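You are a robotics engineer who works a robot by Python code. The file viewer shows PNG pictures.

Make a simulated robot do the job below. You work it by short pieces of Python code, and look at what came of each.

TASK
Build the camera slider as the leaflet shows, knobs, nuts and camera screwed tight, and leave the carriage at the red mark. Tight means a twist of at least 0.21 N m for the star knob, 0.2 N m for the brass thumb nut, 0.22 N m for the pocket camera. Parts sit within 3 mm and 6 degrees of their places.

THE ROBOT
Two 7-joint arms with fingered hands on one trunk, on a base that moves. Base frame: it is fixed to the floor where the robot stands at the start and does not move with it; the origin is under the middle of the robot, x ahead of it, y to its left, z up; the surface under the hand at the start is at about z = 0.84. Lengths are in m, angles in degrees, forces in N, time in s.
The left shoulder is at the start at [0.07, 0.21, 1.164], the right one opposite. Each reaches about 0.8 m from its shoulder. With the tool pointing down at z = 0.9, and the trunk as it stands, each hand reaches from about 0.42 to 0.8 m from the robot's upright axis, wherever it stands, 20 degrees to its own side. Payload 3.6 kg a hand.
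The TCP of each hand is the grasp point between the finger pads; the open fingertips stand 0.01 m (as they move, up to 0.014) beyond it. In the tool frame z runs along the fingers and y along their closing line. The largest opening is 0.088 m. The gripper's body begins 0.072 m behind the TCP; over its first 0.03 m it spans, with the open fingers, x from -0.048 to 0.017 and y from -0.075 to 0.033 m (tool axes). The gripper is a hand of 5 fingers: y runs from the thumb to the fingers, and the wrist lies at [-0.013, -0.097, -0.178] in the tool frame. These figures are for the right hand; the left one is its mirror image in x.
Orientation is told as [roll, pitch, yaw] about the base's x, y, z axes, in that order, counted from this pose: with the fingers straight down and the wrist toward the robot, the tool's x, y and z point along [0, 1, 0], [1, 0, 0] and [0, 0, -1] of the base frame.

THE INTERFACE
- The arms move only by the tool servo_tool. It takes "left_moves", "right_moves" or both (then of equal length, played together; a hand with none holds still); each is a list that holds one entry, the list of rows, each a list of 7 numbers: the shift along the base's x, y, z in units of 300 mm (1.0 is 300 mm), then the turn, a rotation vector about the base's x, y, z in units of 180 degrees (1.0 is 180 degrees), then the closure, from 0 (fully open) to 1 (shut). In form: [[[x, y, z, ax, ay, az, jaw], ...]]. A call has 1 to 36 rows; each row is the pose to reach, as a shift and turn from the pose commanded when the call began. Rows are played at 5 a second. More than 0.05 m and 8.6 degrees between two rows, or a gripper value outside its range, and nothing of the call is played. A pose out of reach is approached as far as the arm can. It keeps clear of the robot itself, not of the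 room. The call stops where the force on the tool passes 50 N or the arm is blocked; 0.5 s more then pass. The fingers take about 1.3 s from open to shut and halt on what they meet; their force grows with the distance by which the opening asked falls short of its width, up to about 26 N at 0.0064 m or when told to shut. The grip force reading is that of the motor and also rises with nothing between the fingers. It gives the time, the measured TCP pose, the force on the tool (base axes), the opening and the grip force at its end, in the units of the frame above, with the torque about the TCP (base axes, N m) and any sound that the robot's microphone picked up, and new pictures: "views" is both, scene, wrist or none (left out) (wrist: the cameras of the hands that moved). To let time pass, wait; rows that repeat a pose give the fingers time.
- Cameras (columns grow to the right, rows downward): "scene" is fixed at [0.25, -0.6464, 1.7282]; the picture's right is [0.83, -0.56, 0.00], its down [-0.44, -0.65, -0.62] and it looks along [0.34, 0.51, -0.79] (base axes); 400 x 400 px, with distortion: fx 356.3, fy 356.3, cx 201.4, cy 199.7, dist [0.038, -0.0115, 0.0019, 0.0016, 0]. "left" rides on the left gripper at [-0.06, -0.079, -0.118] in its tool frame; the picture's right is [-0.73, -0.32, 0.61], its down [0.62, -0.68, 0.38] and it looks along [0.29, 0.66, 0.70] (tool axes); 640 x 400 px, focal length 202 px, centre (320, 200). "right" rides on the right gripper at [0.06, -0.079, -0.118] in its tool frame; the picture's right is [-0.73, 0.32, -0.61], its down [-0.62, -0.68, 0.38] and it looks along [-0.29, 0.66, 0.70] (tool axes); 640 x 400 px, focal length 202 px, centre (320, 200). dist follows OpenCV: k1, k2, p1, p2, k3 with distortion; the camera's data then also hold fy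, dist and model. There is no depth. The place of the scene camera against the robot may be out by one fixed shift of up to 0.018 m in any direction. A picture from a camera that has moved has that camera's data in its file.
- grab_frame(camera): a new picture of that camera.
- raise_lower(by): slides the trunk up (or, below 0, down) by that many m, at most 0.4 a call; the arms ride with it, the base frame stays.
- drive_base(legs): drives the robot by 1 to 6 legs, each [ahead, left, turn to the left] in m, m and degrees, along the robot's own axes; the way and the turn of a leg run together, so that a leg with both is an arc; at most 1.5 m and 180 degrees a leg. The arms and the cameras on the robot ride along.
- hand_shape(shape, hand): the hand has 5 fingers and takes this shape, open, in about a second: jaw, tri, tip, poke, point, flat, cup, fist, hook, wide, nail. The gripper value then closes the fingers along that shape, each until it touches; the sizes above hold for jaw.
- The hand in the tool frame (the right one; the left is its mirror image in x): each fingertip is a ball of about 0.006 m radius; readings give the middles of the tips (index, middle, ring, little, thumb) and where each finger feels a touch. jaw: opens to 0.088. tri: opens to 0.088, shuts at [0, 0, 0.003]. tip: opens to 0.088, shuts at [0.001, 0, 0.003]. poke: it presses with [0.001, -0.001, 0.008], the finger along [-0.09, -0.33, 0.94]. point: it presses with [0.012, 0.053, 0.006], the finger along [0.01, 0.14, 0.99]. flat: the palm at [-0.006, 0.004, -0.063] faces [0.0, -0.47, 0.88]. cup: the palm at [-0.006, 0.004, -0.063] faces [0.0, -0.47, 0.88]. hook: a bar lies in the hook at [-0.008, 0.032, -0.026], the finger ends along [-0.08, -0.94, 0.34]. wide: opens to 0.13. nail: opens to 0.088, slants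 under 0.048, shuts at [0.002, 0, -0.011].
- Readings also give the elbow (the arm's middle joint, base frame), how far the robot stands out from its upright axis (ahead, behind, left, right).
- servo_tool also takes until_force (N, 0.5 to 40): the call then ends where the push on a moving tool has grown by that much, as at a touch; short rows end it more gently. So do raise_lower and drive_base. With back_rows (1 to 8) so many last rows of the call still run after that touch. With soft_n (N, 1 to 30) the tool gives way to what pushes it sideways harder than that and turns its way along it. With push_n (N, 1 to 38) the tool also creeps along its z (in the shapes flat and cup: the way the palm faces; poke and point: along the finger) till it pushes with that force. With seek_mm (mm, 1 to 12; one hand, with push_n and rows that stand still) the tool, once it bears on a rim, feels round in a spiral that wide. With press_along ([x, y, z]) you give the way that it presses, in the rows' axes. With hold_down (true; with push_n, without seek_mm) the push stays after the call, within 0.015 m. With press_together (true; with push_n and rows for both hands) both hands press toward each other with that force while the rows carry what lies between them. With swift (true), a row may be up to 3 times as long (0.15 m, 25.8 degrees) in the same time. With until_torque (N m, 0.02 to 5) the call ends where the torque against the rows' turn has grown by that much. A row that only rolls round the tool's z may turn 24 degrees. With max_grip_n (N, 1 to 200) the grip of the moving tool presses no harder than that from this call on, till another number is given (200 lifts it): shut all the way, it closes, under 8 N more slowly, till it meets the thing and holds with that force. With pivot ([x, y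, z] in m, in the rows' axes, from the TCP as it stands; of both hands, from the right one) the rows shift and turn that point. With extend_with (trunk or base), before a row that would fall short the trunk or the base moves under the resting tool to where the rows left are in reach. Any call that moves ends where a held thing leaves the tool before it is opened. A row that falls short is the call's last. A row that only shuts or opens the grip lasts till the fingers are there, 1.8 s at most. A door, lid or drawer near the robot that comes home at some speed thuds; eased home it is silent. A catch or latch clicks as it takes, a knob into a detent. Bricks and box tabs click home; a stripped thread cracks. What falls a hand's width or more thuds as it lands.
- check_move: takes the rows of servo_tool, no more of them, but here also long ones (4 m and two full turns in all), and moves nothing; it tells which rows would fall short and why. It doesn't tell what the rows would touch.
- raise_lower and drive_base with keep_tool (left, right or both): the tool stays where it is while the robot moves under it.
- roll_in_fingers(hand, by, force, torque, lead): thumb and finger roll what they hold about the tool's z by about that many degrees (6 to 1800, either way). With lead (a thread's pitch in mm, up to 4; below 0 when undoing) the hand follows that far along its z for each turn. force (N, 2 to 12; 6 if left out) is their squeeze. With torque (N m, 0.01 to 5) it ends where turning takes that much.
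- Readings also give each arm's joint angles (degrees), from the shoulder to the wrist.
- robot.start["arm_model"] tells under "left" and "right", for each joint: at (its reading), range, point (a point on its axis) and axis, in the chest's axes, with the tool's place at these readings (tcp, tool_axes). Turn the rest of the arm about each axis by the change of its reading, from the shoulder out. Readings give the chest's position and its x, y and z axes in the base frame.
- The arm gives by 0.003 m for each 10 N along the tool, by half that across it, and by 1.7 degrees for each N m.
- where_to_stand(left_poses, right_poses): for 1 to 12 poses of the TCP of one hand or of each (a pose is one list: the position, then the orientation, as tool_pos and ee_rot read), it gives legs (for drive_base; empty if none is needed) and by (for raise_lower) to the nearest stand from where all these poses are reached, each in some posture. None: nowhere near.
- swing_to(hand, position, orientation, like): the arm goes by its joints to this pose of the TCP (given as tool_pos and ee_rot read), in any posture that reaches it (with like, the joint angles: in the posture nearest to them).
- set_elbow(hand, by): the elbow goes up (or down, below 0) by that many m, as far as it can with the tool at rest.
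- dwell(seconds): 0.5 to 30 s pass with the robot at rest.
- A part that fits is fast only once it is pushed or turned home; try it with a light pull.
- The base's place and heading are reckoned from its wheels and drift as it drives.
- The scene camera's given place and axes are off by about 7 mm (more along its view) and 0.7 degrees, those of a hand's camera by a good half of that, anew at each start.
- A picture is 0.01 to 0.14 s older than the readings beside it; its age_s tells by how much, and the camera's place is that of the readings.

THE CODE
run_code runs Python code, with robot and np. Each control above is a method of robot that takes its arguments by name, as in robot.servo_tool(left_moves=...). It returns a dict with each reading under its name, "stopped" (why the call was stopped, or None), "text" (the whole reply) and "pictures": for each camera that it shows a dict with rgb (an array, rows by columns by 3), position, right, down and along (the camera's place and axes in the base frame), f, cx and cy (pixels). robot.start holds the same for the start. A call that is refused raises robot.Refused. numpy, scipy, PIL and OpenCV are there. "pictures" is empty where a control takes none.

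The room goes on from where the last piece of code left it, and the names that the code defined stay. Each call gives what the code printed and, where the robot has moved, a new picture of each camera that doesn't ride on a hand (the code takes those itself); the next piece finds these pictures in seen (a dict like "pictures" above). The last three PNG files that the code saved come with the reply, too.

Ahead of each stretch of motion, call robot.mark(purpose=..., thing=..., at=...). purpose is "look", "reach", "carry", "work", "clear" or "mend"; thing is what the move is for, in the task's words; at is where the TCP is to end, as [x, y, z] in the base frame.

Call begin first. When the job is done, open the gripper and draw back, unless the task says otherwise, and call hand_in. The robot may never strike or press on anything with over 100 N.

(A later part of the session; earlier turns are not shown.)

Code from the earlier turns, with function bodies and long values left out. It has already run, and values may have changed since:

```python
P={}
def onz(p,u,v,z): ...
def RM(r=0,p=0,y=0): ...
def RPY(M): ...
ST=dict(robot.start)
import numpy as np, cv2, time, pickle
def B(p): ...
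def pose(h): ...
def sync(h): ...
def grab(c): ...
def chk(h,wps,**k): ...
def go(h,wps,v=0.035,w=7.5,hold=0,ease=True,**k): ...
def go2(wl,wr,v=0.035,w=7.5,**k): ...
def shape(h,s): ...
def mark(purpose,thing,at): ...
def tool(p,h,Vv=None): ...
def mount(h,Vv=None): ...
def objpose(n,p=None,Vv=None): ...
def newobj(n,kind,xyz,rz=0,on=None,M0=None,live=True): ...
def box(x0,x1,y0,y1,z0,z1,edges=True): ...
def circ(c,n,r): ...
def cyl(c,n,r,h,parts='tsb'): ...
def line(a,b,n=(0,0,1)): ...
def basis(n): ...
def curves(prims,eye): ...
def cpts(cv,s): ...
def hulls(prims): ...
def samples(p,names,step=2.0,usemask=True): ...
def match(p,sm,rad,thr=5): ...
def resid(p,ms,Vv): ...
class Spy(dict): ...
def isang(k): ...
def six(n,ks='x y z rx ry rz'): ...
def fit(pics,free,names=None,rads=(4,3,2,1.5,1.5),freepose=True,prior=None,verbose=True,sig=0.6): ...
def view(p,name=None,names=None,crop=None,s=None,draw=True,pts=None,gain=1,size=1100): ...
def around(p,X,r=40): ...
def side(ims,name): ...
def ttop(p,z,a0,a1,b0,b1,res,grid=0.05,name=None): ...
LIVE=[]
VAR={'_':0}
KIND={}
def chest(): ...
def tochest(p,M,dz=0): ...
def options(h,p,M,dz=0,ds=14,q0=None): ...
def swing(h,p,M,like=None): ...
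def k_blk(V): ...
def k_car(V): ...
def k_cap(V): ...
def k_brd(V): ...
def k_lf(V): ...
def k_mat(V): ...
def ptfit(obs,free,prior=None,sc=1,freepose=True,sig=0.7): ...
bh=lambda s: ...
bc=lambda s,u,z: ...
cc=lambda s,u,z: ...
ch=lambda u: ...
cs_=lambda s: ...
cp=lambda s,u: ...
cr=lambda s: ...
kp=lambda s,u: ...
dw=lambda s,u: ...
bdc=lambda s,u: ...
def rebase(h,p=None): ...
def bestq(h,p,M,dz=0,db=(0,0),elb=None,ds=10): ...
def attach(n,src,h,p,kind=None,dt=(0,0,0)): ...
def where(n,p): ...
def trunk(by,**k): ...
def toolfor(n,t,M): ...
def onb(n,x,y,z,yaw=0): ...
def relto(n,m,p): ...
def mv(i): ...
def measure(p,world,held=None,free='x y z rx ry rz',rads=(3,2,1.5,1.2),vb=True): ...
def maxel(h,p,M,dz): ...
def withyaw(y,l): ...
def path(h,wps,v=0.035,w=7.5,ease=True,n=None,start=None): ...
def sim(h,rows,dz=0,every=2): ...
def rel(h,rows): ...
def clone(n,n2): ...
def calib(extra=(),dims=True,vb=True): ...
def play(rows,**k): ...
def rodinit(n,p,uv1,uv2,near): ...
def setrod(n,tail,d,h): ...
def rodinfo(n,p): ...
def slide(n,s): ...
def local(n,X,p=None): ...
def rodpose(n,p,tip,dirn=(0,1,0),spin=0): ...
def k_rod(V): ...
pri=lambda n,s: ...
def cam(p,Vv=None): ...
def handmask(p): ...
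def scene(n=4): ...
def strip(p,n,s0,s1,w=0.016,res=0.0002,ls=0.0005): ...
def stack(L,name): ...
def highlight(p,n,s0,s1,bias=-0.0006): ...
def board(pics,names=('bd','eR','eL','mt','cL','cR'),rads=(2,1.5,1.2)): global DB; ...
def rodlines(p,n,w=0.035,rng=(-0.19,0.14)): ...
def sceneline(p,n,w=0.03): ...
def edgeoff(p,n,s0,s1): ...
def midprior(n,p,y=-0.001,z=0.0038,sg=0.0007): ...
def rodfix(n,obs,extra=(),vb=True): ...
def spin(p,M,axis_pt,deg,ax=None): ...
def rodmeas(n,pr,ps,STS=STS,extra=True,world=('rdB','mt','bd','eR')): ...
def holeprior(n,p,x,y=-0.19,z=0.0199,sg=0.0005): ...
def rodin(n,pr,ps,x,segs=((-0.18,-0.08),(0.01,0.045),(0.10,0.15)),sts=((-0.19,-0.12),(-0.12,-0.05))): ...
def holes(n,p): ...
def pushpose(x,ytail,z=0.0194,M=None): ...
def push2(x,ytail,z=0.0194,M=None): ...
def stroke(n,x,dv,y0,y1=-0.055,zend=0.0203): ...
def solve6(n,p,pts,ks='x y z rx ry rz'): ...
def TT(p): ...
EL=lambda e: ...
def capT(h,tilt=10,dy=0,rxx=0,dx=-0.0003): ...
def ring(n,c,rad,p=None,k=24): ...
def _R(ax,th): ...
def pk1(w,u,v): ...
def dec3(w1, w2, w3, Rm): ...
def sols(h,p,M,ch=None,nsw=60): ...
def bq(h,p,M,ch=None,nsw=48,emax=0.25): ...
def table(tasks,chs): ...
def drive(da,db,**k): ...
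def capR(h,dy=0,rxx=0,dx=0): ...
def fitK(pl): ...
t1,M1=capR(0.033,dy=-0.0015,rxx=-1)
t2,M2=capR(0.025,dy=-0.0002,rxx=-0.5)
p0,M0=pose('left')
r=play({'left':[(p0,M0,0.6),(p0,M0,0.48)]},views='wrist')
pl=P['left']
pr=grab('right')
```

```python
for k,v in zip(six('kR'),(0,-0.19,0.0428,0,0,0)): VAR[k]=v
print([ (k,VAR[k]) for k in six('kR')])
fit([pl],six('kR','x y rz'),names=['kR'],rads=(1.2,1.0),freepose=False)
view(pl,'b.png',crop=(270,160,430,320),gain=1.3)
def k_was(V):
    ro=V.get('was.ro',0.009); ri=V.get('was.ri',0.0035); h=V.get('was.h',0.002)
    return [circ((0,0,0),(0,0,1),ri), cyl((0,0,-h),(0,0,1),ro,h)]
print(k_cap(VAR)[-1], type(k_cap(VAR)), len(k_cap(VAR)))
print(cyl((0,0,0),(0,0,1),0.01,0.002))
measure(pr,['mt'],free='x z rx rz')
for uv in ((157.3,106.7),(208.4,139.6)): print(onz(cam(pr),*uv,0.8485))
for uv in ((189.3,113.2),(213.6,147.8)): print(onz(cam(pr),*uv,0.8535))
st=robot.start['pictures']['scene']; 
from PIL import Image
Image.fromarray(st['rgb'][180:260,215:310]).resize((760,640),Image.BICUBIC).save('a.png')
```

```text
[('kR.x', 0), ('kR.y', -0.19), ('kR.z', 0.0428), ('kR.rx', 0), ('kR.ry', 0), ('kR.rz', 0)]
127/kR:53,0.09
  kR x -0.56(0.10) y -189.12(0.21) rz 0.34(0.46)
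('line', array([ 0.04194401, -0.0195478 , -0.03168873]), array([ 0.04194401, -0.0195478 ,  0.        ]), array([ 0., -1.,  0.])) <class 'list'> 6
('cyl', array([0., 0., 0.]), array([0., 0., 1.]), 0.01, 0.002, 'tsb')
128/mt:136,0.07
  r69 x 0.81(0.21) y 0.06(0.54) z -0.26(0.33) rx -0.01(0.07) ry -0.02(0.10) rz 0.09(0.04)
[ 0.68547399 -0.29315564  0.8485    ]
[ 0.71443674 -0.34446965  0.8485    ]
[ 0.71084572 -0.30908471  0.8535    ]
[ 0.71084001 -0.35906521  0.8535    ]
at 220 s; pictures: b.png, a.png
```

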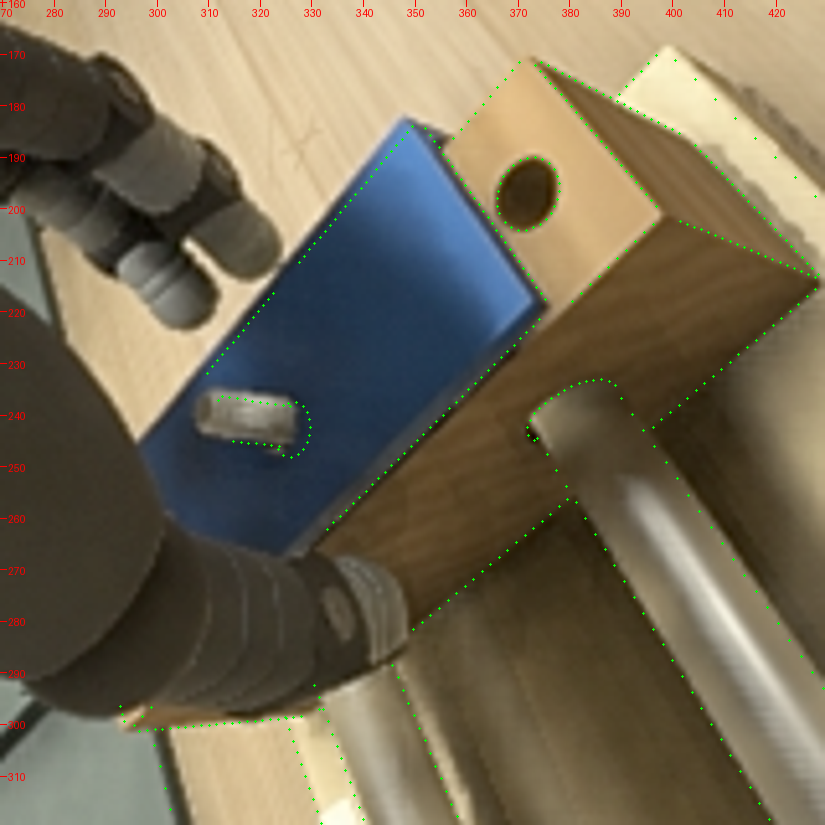

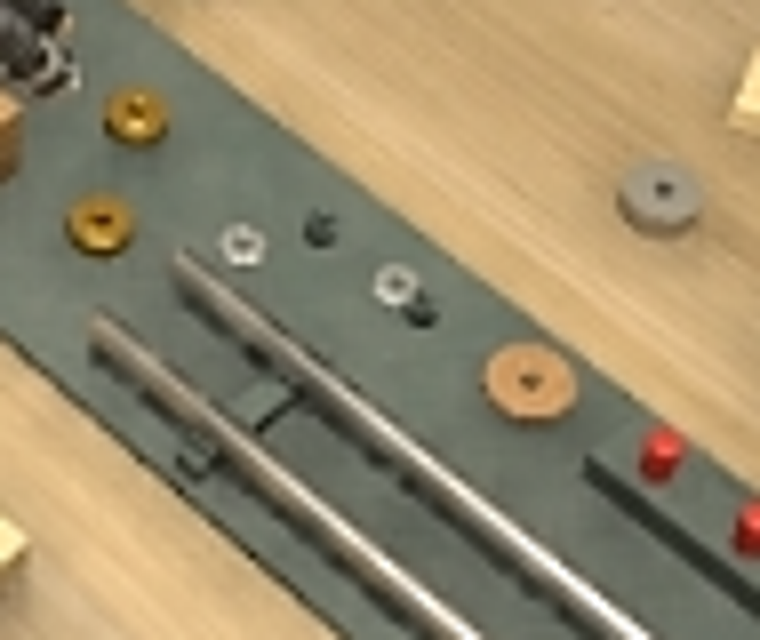

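```python
for k,v in zip(six('kR'),(0,-0.19,0.0428,0,0,0)): VAR[k]=v
solve6('kR',pl,[((-0.042,-0.01955,0),(348,182.2)),((-0.042,0.01508,0),(372.2,218)),((-0.042,0.01508,-0.003),(375.3,218.8))],'x y z')
for k,v in zip(six('kR'),(0,-0.19,0.0428,0,0,0)): VAR[k]=v
solve6('kR',pl,[((-0.042,-0.01955,0),(348,182.2)),((-0.042,0.01508,0),(372.2,218)),((-0.042,0.01508,-0.003),(375.3,218.8))],'z')
KIND['was']=k_was
VAR.update({'was.ro':0.009,'was.ri':0.0035,'was.h':0.0018})
newobj('w1','was',(0.6855,-0.2932,0.8485)); newobj('w2','was',(0.7144,-0.3445,0.8485))
pr['objs']=list(LIVE); pl['objs']=list(LIVE)
fit([pr],six('w1','x y')+six('w2','x y')+['was.ro','was.ri'],names=['w1','w2'],rads=(1.5,1.2,1.0),freepose=False)
view(pr,'a.png',crop=(135,90,235,170),gain=1.3)
view(pl,'b.png',crop=(240,290,330,400),gain=1.3)
```

```text
{'kR.x': 0.0016, 'kR.y': -0.1926, 'kR.z': 0.0418} [ 0. -0.  0. -0. -0.  0.]
{'kR.z': 0.0454} [-0.6 -0.9  0.3  0.4  0.3  0.5]
128/w1:51,0.23 128/w2:42,0.19
  w1 x 685.45(0.18) y -293.29(0.21)
  w2 x 714.35(0.21) y -344.74(0.23)
  was ro 8.54(0.12) ri 3.34(0.17)
at 220 s; pictures: a.png, b.png
```

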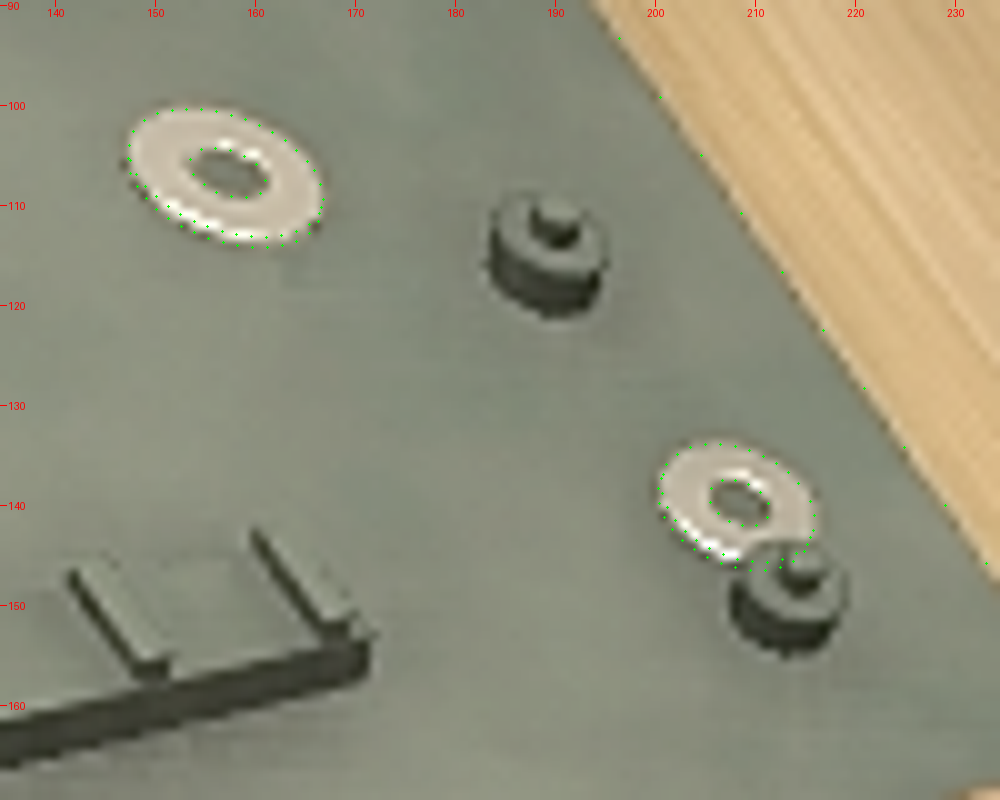

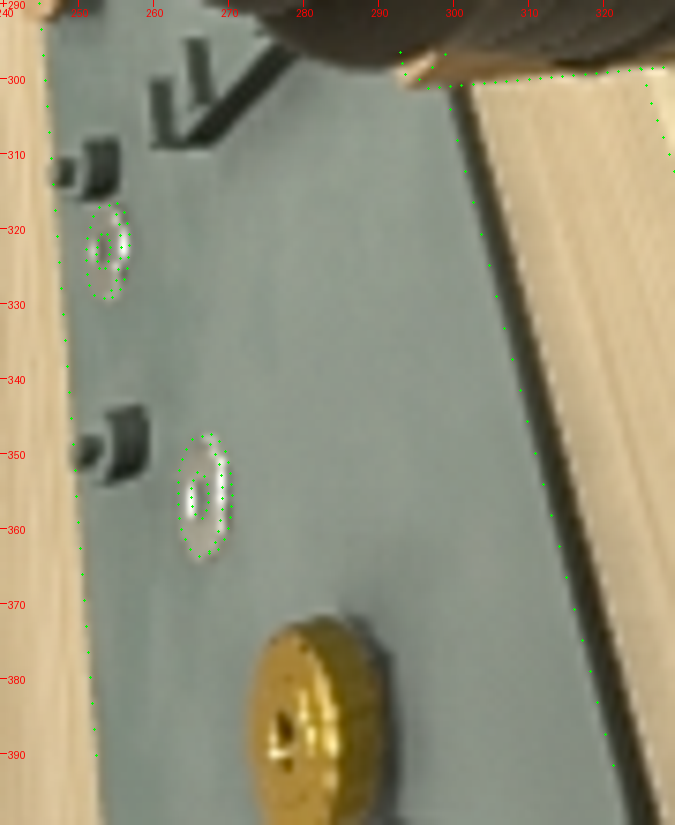

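```python
for k,v in zip(six('kR'),(0,-0.19,0.0435,0,0,0)): VAR[k]=v
for y in (-13,0,5,10): print(y,bq('left',(0.6855,-0.2933,0.845),RM(0,0,y)),bq('right',(0.7144,-0.3447,0.845),RM(0,0,y)),bq('left',(0.7144,-0.3447,0.845),RM(0,0,y)))
rebase('left',pl)
p0,M0=pose('left'); MW=RM(0,0,3)
wp=[(p0+[0.002,0,0.03],M0,0.45),((0.55,-0.30,0.95),RM(6,0,-55),0.3),((0.66,-0.295,0.92),RM(0,0,-8),0.1),((0.6855,-0.2933,0.89),MW,0.1)]
print(chk('left',wp))
mark('reach','washer',(0.6855,-0.2933,0.845))
r=go('left',wp)
r=shape('left','nail')
print(ST['left_fingertips'])
pl=grab('left'); pl['objs']=list(LIVE); view(pl,'a.png')
```

```text
-13 (32, [57, 10, -88, 54, 33, -41, 55], [0.4, -0.08, 1.14]) (22, [58, 0, -87, 37, 27, -51, 76], [0.4, -0.49, 1.15]) None
0 (30, [57, 7, -89, 53, 27, -49, 71], [0.4, -0.09, 1.14]) (27, [60, 4, -93, 42, 35, -43, 66], [0.41, -0.52, 1.15]) None
5 (28, [60, 6, -97, 52, 30, -51, 79], [0.41, -0.1, 1.15]) (28, [60, 5, -93, 43, 37, -40, 60], [0.41, -0.52, 1.15]) None
10 (27, [60, 4, -97, 51, 30, -54, 84], [0.41, -0.11, 1.15]) (29, [60, 6, -92, 43, 40, -37, 53], [0.41, -0.53, 1.15]) None
rebase left [ 2.4 -2.   0.7] [-0.   -0.07 -0.13]
every row is in reach
left fingertips at the last pose, as now bent (base frame): [[0.749, -0.193, 0.886], [0.747, -0.178, 0.886], [0.71, -0.171, 0.937], [0.707, -0.162, 0.943], [0.691, -0.197, 0.887]]
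left t 223.9 rd [ 0.6852 -0.2926  0.8898] [0.  0.2 3.4] cmd [ 0.6855 -0.2933  0.89  ] [0. 0. 3.] F [-1.1 -1.2  0. ] T [0.01 0.03 0.01] w 0.0796 ff 0.0 q [58, 11, -83, 65, 25, -61, 71] elb [ 0.4  -0.07  1.14]
[[0.0012, 0.0485, 0.002], [0.0069, -0.0029, -0.0362], [0.0213, -0.0062, -0.0473], [0.0307, -0.0073, -0.0527], [0.0007, -0.0494, 0.0007]]
at 225 s; pictures: scene, a.png
```

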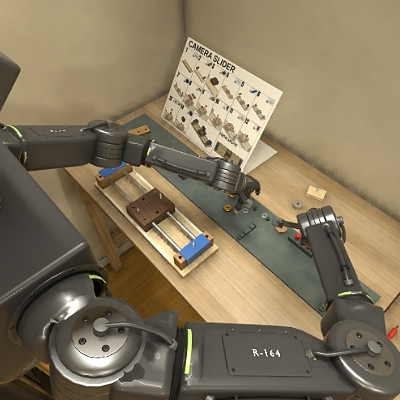

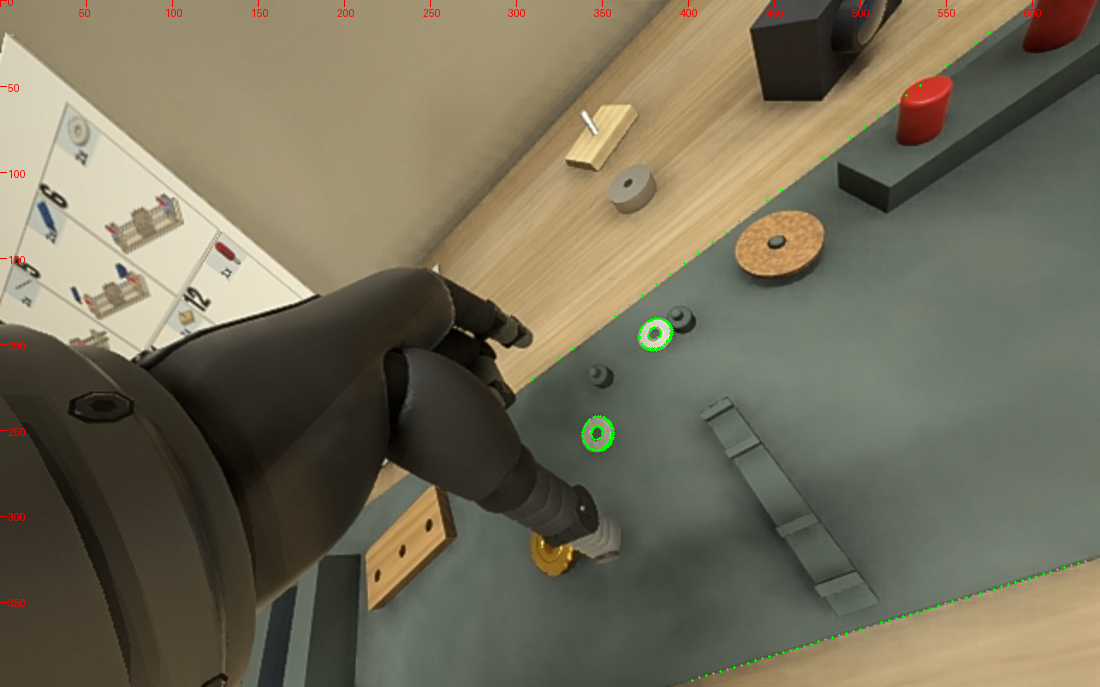

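```python
measure(pl,['mt','w1','w2'],free='x y z rx rz')
rebase('left',pl)
r=go('left',[((0.6855,-0.2933,0.858),MW,0.68)],v=0.006,hold=1,views='wrist')
pl=P['left']; pl['objs']=list(LIVE)
measure(pl,['mt','w1','w2'],free='x y z rx rz')
t,M=tool(pl,'left'); print(t,RPY(M),r['left_fingertips'])
tips=np.array([t+M@np.array(f) for f in r['left_fingertips']]); print(np.round(tips,4))
view(pl,'a.png',crop=(240,150,400,310),gain=1.4,pts=tips)
```

```text
129/mt:91,0.08 129/w1:57,0.26 129/w2:57,0.30
  l62 x 0.19(0.11) y -0.61(0.14) z 0.41(0.17) rx -0.07(0.08) ry -0.03(0.10) rz 0.06(0.05)
rebase left [ 0.1 -1.9 -0.3] [-0.07  0.19  0.32]
left t 227.0 rd [ 0.6852 -0.2911  0.8569] [-0.3 -0.1  2.8] cmd [ 0.6855 -0.2933  0.858 ] [0. 0. 3.] F [-1.  -0.7 -0.1] T [0.02 0.05 0.  ] w 0.0272 ff 0.0 q [55, 9, -83, 59, 23, -55, 71] elb [ 0.39 -0.08  1.13]
130/mt:86,0.07 130/w1:54,0.31 130/w2:61,0.41
  l63 x 0.07(0.08) y 0.24(0.11) z 0.29(0.14) rx -0.08(0.08) ry -0.04(0.10) rz 0.10(0.06)
[ 0.68520355 -0.29205714  0.85733985] [-0.35785353 -0.17886277  2.79560745] [[-0.0012, 0.017, -0.0111], [0.0062, -0.0025, -0.0406], [0.0213, -0.0062, -0.0473], [0.031, -0.007, -0.0529], [-0.0006, -0.0203, -0.0128]]
[[ 0.7022 -0.2924  0.8685]
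 [ 0.6823 -0.2857  0.8979]
 [ 0.6778 -0.2708  0.9045]
 [ 0.6765 -0.2611  0.91  ]
 [ 0.6649 -0.2936  0.8701]]
at 227 s; pictures: scene, a.png
```

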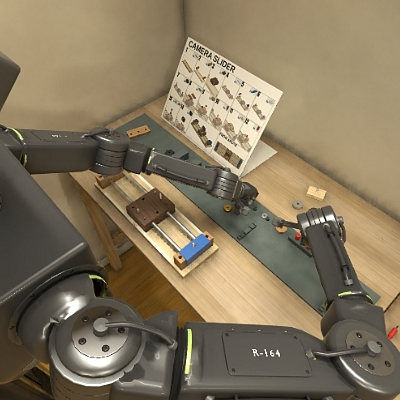

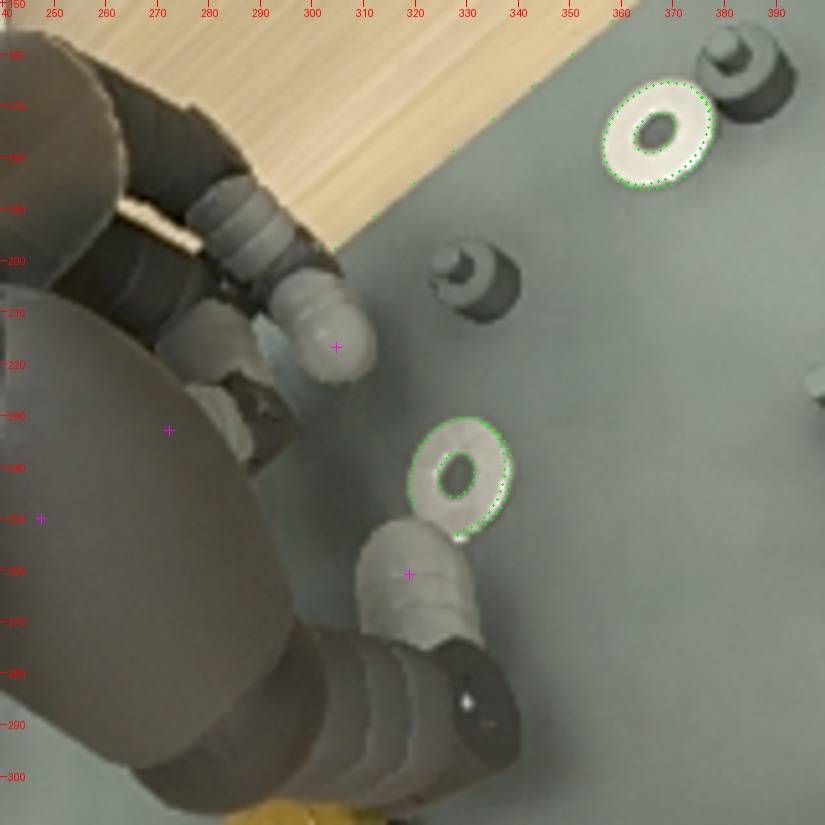

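```python
p0,M0=pose('left')
mid=(tips[0]+tips[4])/2
d=np.array([0.6855,-0.2933])-mid[:2]; print(d)
tg=p0+[d[0],d[1]-0.0003,-0.0135]
r=go('left',[(tg,M0,0.68)],v=0.007,until_force=3)
p0,M0=pose('left')
r=play({'left':[(p0,M0,0.68)]*4},push_n=3,views='wrist'); sync('left')
print(r['text'][:400])
pl=P['left']; pl['objs']=list(LIVE)
measure(pl,['mt','w1','w2'],free='x y z rx rz')
t,M=tool(pl,'left'); print(t,RPY(M),r['left_fingertips'])
tips=np.array([t+M@np.array(f) for f in r['left_fingertips']]); print(np.round(tips,4))
view(pl,'a.png',crop=(240,150,400,310),gain=1.4,pts=tips)
```

```text
[ 0.0019415 -0.0003362]
left t 228.1 rd [ 0.688  -0.2906  0.8464] [-0.3 -0.1  2.8] cmd [ 0.6874 -0.2939  0.8445] [0. 0. 3.] F [-0.5 -0.9 -0.1] T [-0.   -0.02  0.  ] w 0.0281 ff 0.0 q [54, 8, -83, 55, 22, -53, 71] elb [ 0.39 -0.09  1.13]
left t 229.2 rd [ 0.6877 -0.293   0.8419] [-0.3 -0.1  2.8] cmd [ 0.6877 -0.293   0.8419] [-0.3 -0.1  2.8] F [-0.1 -0.7  1.7] T [-0.01 -0.01  0.  ] w 0.0285 ff 0.0 q [54, 7, -83, 54, 22, -52, 71] elb [ 0.39 -0.09  1.13]
  > left_mean force: [0.26, 0.36, 0.27] | left_touch: [[-0.0056, 0.0171, -0.0049], -, -, -, -] | right_mean force: [0.25, -0.05, -0.06]
t: 229.2
left_tool_pos: [0.7228, -0.1907, 0.8419]
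left_ee_rot: [-0.3, -0.1, 11.1]
left_ft_force: [0.0, -0.7, 1.7]
left_mean force: [0.26, 0.36, 0.27]
left_ft_torque: [-0.01, -0.01, 0.0]
left_grip_width: 0.0285
left_finger_force: 0.0
left_shape: nail
left_fingertips: [[-0.0014, 0.0203, -0.0104], [0.0067, -0.0027, -0.0402], [0.0221, -0.0056, -0.0459], [0.0308, -0.0064, -0.052], [-0.0008, -0.0204, -0
131/mt:84,0.10 131/w1:44,0.41 131/w2:64,0.38
  l65 x -0.27(0.09) y 0.44(0.11) z 0.02(0.14) rx -0.03(0.08) ry -0.02(0.09) rz 0.05(0.07)
[ 0.68699598 -0.29323795  0.84174504] [-0.34450719 -0.1551993   2.73499773] [[-0.0014, 0.0203, -0.0104], [0.0067, -0.0027, -0.0402], [0.0221, -0.0056, -0.0459], [0.0308, -0.0064, -0.052], [-0.0008, -0.0204, -0.012]]
[[ 0.7073 -0.2936  0.8522]
 [ 0.6839 -0.2864  0.8819]
 [ 0.6802 -0.2712  0.8875]
 [ 0.679  -0.2625  0.8935]
 [ 0.6666 -0.2949  0.8537]]
at 229 s; pictures: scene, a.png
```

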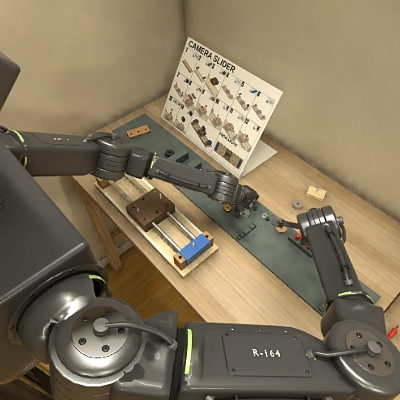

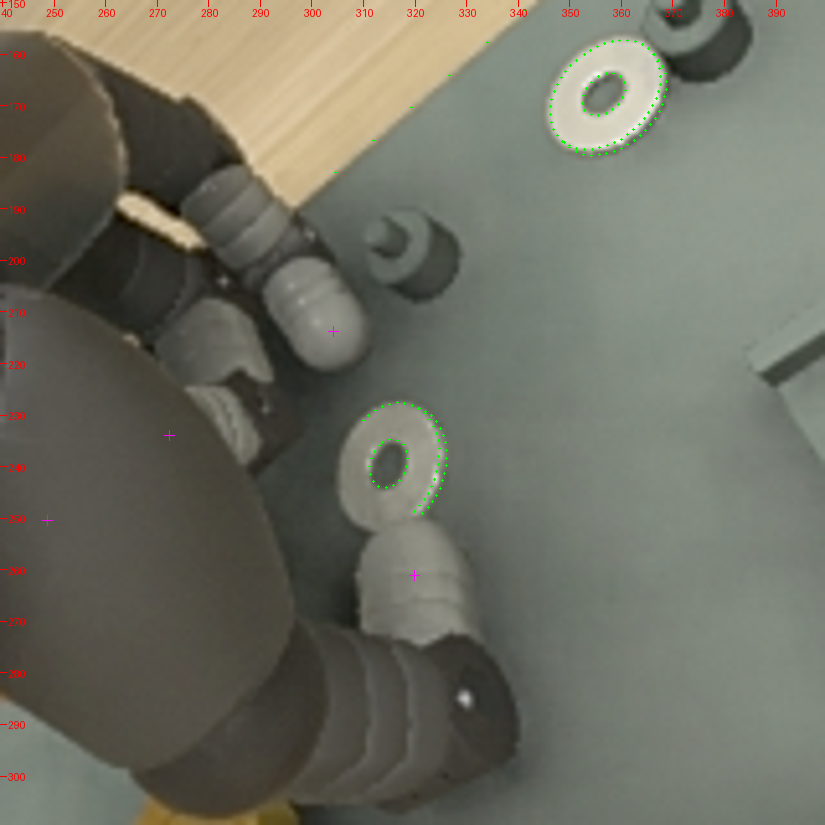

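```python
p0,M0=pose('left')
r=play({'left':[(p0,M0,0.68)]*3+[(p0,M0,1.0)]*3},push_n=3,max_grip_n=5,views='wrist'); sync('left')
pl=P['left']; pl['objs']=list(LIVE)
measure(pl,['mt','w2'],free='x y z rx rz')
t,M=tool(pl,'left'); print(t,RPY(M),r['left_fingertips'])
tips=np.array([t+M@np.array(f) for f in r['left_fingertips']]); print(np.round(tips,4))
view(pl,'a.png',crop=(270,190,360,280),gain=1.4,pts=tips)
```

```text
left t 231.7 rd [ 0.6866 -0.2914  0.8412] [-0.3  0.1  3. ] cmd [ 0.6866 -0.2914  0.8412] [-0.3  0.1  3. ] F [1.7 0.2 3. ] T [-0.01  0.01 -0.01] w 0.0129 ff 4.9 q [54, 7, -83, 54, 22, -52, 71] elb [ 0.39 -0.09  1.13]
  > left_mean force: [0.65, 0.3, 2.62] | left_touch: [[-0.0033, 0.0077, -0.006], -, -, -, [0.0011, -0.0094, -0.0046]] | right_mean force: [0.02, 0.02, -0.16]
132/mt:81,0.10 132/w2:64,0.49
  l66 x 0.75(0.12) y 1.07(0.14) z 1.20(0.16) rx -0.04(0.08) ry -0.02(0.10) rz 0.03(0.09)
[ 0.68662591 -0.29260066  0.84196551] [-0.32921785 -0.03827171  2.80431722] [[-0.003, 0.0108, -0.0114], [0.0069, -0.0035, -0.0461], [0.0211, -0.0063, -0.0513], [0.0303, -0.0068, -0.0562], [-0.0016, -0.0142, -0.0113]]
[[ 0.6975 -0.295   0.8534]
 [ 0.6827 -0.2856  0.888 ]
 [ 0.6793 -0.2715  0.8931]
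 [ 0.6783 -0.2623  0.898 ]
 [ 0.6725 -0.2948  0.8533]]
at 232 s; pictures: scene, a.png
```

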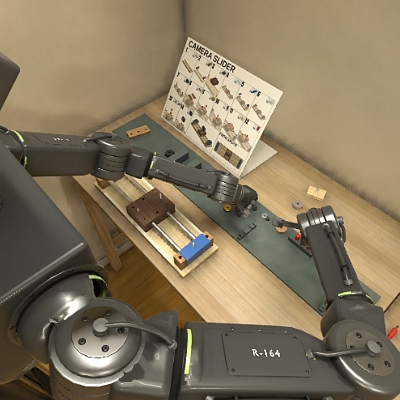

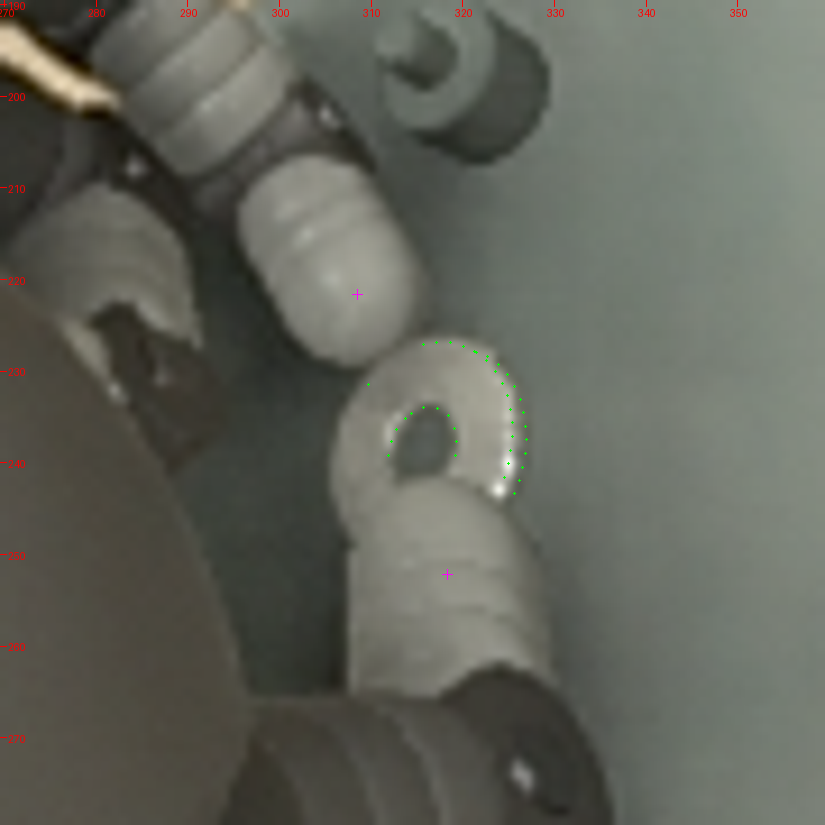

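```python
attach('hW','w1','left',pl)
mark('carry','washer',onb('bd',0,0.19,0.06)[0])
p0,M0=pose('left')
r=play({'left':[(p0+[0,0,z],M0,1) for z in (0.004,0.012,0.020,0.028)]},views='wrist')
pl=P['left']; pl['objs']=list(LIVE)
print(r['left_fingertips'],r['stopped'])
view(pl,'a.png',crop=(270,190,360,280),gain=1.4)
```

```text
left t 233.0 rd [ 0.6879 -0.292   0.8694] [-0.3 -0.1  2.9] cmd [ 0.6866 -0.2914  0.8692] [-0.3  0.1  3. ] F [-0.2 -0.6  0.1] T [0.   0.01 0.02] w 0.012 ff 5.6 q [56, 10, -82, 61, 23, -57, 70] elb [ 0.39 -0.08  1.14]
  > left_touch: [[-0.0028, 0.0073, -0.005], -, -, -, [0.0009, -0.0104, -0.0044]]
[[-0.0031, 0.0108, -0.01], [0.007, -0.0023, -0.0474], [0.0206, -0.0042, -0.0536], [0.0313, -0.0047, -0.0584], [-0.0025, -0.0145, -0.0112]] None
at 233 s; pictures: scene, a.png
```

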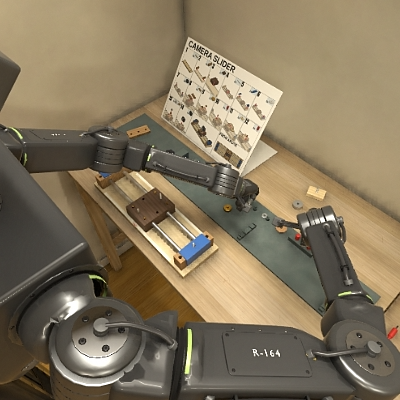

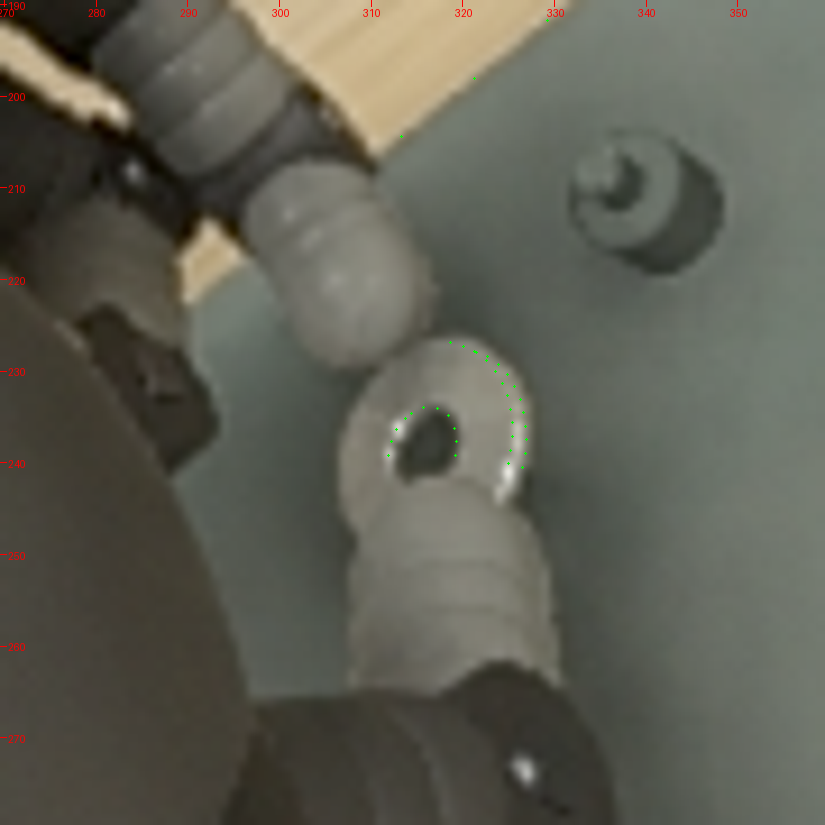

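```python
def nomask(p): p['_hm2']=np.zeros_like(p['_hm2']) if '_hm2' in p else None
print({k:round(VAR[k],4) for k in six('hW')}, type(pl.get('_hm2')), pl['_hm2'].dtype if '_hm2' in pl else '')
VAR['was.ro']=0.0089
measure(pl,['mt','w2'],free='x y z rx rz')
fit([pl],six('hW','x y')+['was.ro','was.ri'],names=['hW','w2'],rads=(1.5,1.2,1.0),freepose=False)
rebase('left',pl)
t,M=objpose('hW',pl); tt,Mt=tool(pl,'left'); offW=Mt.T@(t-tt); print(offW)
ML=RM(0,0,-20)
tS=onb('bd',0.0008,0.19,0.058+0.0018+0.008)[0]-ML@offW; print(tS)
wl=[((0.675,-0.27,0.91),RM(0,0,0),1),((0.58,-0.10,0.95),RM(0,0,-10),1),(tS+[0.02,-0.03,0.022],ML,1),(tS,ML,1)]
MW2=RM(0,0,0)
wr=[((0.685,-0.45,0.95),RM(0,0,12),0.4),((0.7144,-0.3447,0.89),MW2,0.2)]
print(chk('left',wl)); print(chk('right',wr))
view(pl,'a.png',crop=(270,190,360,280),gain=1.4)
```

```text
{'hW.x': -0.0007, 'hW.y': -0.0012, 'hW.z': -0.0065, 'hW.rx': 0.0, 'hW.ry': 0.0, 'hW.rz': 0.0} <class 'numpy.ndarray'> uint8
133/mt:86,0.04 133/w2:61,0.20
  l67 x -1.10(0.11) y 0.11(0.14) z 0.89(0.17) rx -0.05(0.08) ry -0.00(0.10) rz 0.03(0.06)
133/hW:23,0.18 133/w2:61,0.20
  hW x -1.21(0.18) y -1.81(0.22)
  was ro 8.93(0.12) ri 3.24(0.15)
rebase left [ 0.5 -1.4  1. ] [ 0.03 -0.25 -0.24]
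[-0.00121479 -0.00181087 -0.00653157]
[0.46798204 0.07396291 0.922686  ]
every row is in reach
left fingertips at the last pose, as now bent (base frame): [[0.462, 0.138, 0.931], [0.45, 0.15, 0.968], [0.452, 0.164, 0.975], [0.453, 0.174, 0.979], [0.437, 0.144, 0.932]]
right hand would fall short: row 5, 6, 7 (row 5: the arm would meet the other arm; short by 0.009 m and 1.0 degrees; the last pose is in reach with the trunk moved by -0.1 m; with extend_with the robot looks for a place from which the rows are in reach)
right fingertips at the last pose, as now bent (base frame): [[0.783, -0.229, 0.888], [0.785, -0.243, 0.888], [0.754, -0.261, 0.937], [0.754, -0.271, 0.943], [0.728, -0.244, 0.889]]
at 233 s; pictures: scene, a.png
```

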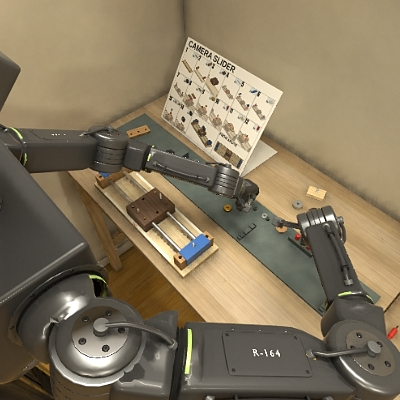

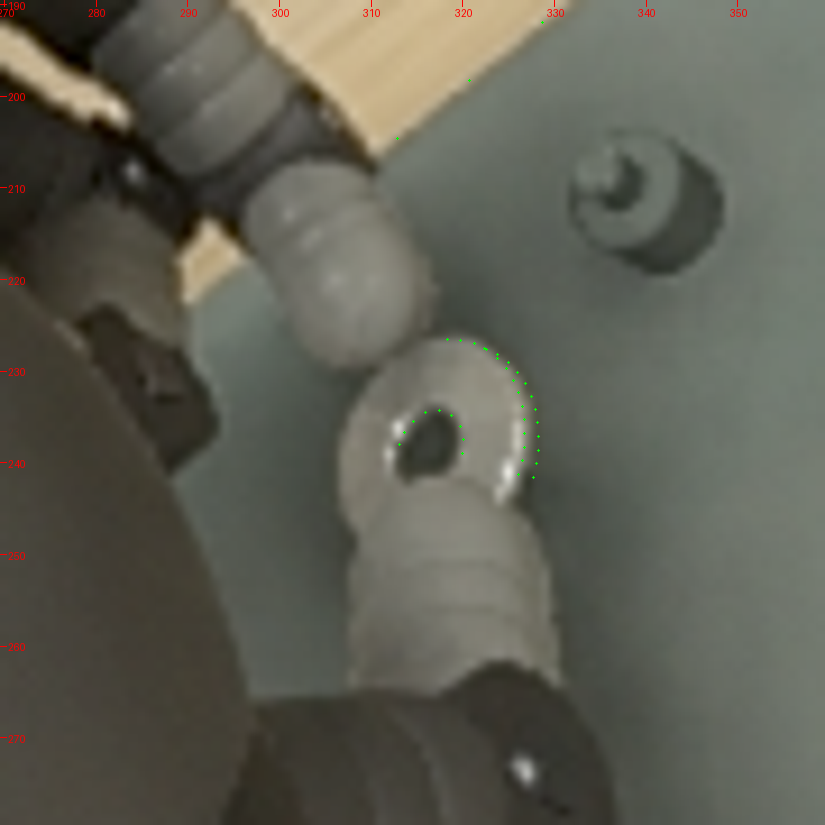

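```python
mark('carry','washer',tS)
r=go2(wl,wr,views='wrist')
print(r['stopped'])
pl=P['left']; pl['objs']=list(LIVE); pr=P['right']; pr['objs']=list(LIVE)
measure(pl,['bd','eL','kL','mt'])
fit([pl],six('hW','x y'),names=['hW'],rads=(1.5,1.2,1.0),freepose=False)
relto('hW','bd',pl)
view(pl,'a.png'); view(pl,'b.png',crop=(280,200,370,290),gain=1.2)
```

```text
left t 234.1 rd [ 0.6751 -0.267   0.9081] [ 0.3 -0.2  0.2] cmd [ 0.6751 -0.267   0.9081] [ 0.3 -0.2  0.2] F [0.2 0.6 0.2] T [-0.   -0.02 -0.03] w 0.0 ff 0.0 q [58, 19, -81, 76, 26, -63, 68] elb [ 0.4  -0.03  1.15]
right t 234.1 rd [ 0.6771 -0.4843  0.96  ] [ 0.3 -0.2 17. ] cmd [ 0.6771 -0.4843  0.96  ] [ 0.3 -0.2 17. ] F [ 0.1  0.7 -0.8] T [ 0.02 -0.02  0.02] w 0.0495 ff 0.1 q [71, 43, -92, 88, 50, -44, 44] elb [ 0.37 -0.71  1.23]
STOPPED: stopped in row 4 (left hand): the held thing left the tool; the commanded pose is now the measured one
  > stopped in row 4 (left hand): the held thing left the tool; the commanded pose is now the measured one
stopped in row 4 (left hand): the held thing left the tool; the commanded pose is now the measured one
135/mt:94,0.05
  l68 x -0.84(0.15) y -0.00(0.80) z 0.65(0.28) rx -0.05(0.08) ry 0.00(0.10) rz 0.03(0.05)
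135/hW:5,0.11
  hW x -2.05(0.56) y -2.37(0.49)
hW in bd [ 206.17 -154.7    53.79] [ 0.58 -0.04 -2.88]
at 234 s; pictures: scene, a.png, b.png
```

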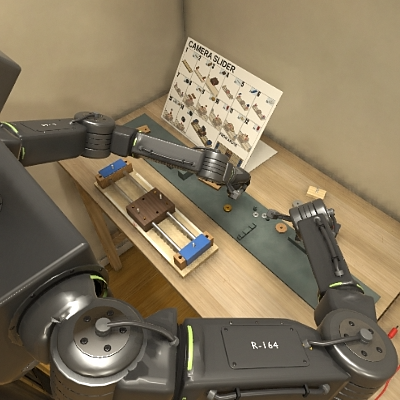

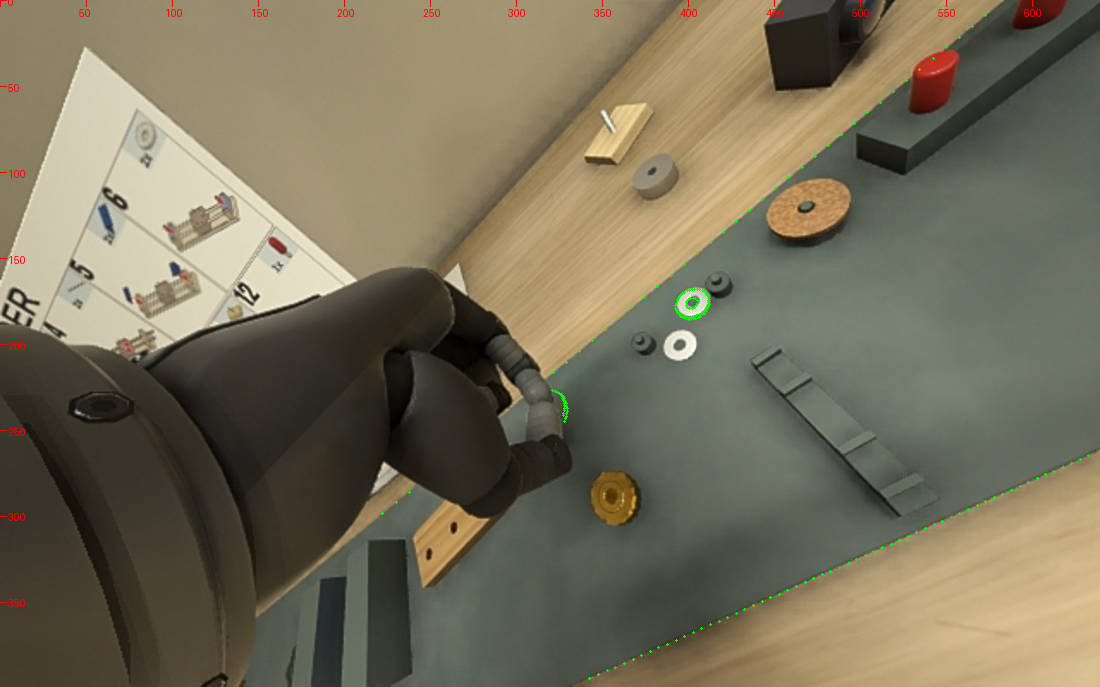

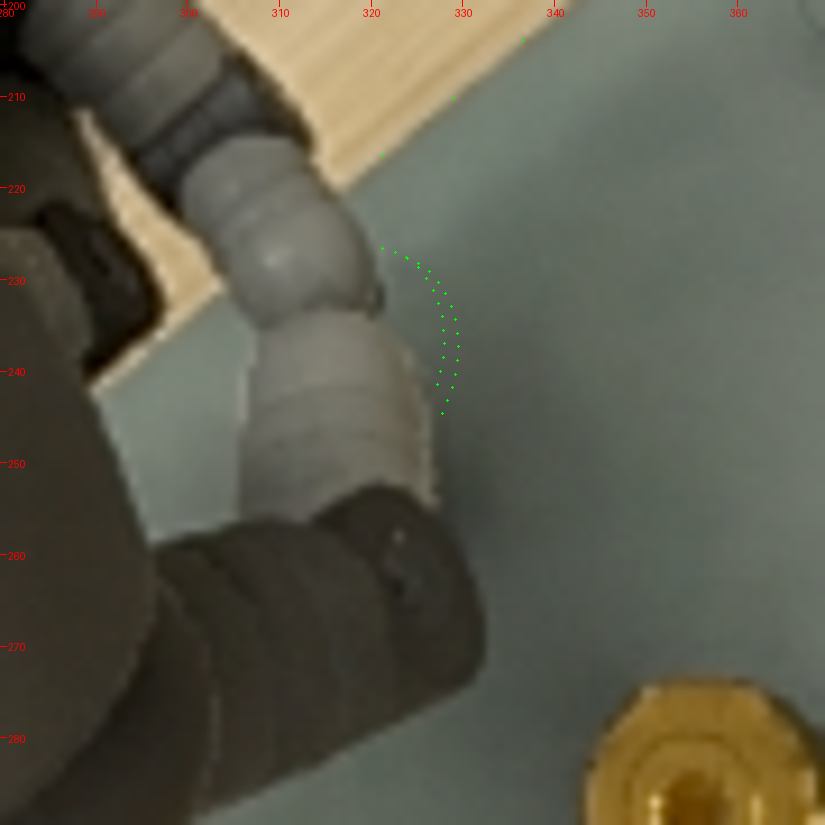

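```python
LIVE.remove('hW')
w=onz(cam(pl),395.3,200.7,0.8483); print(w)
newobj('w1','was',w); VAR['w2.z']=0.8483
pl['objs']=list(LIVE); pr['objs']=list(LIVE)
measure(pl,['mt','w2'],free='x y z rx rz'); measure(pr,['mt','w2'],free='x y z rx rz')
fit([pl,pr],six('w1','x y')+six('w2','x y'),names=['w1','w2','mt'],rads=(2,1.5,1.2))
view(pl,'a.png',crop=(350,150,460,240),gain=1.3); view(pr,'b.png',crop=(150,100,260,190),gain=1.3)
ttop(pl,0.8475,0.64,0.76,-0.40,-0.26,0.00015,grid=0.02,name='c.png')
```

```text
[ 0.69744418 -0.32539149  0.8483    ]
135/mt:95,0.07 135/w2:56,0.20
  l68 x -0.87(0.14) y 0.93(0.18) z 0.52(0.23) rx -0.05(0.08) ry -0.00(0.10) rz 0.04(0.05)
134/mt:134,0.04 134/w2:47,0.21
  r70 x 0.07(0.21) y 1.09(0.30) z 0.10(0.18) rx 0.04(0.06) ry -0.00(0.10) rz 0.09(0.05)
135/mt:93,0.07 135/w1:57,0.14 135/w2:56,0.15 134/mt:133,0.06 134/w1:52,0.26 134/w2:47,0.22
  w1 x 697.89(0.17) y -324.92(0.47)
  w2 x 714.54(0.17) y -345.41(0.46)
at 234 s; pictures: a.png, b.png, c.png
```

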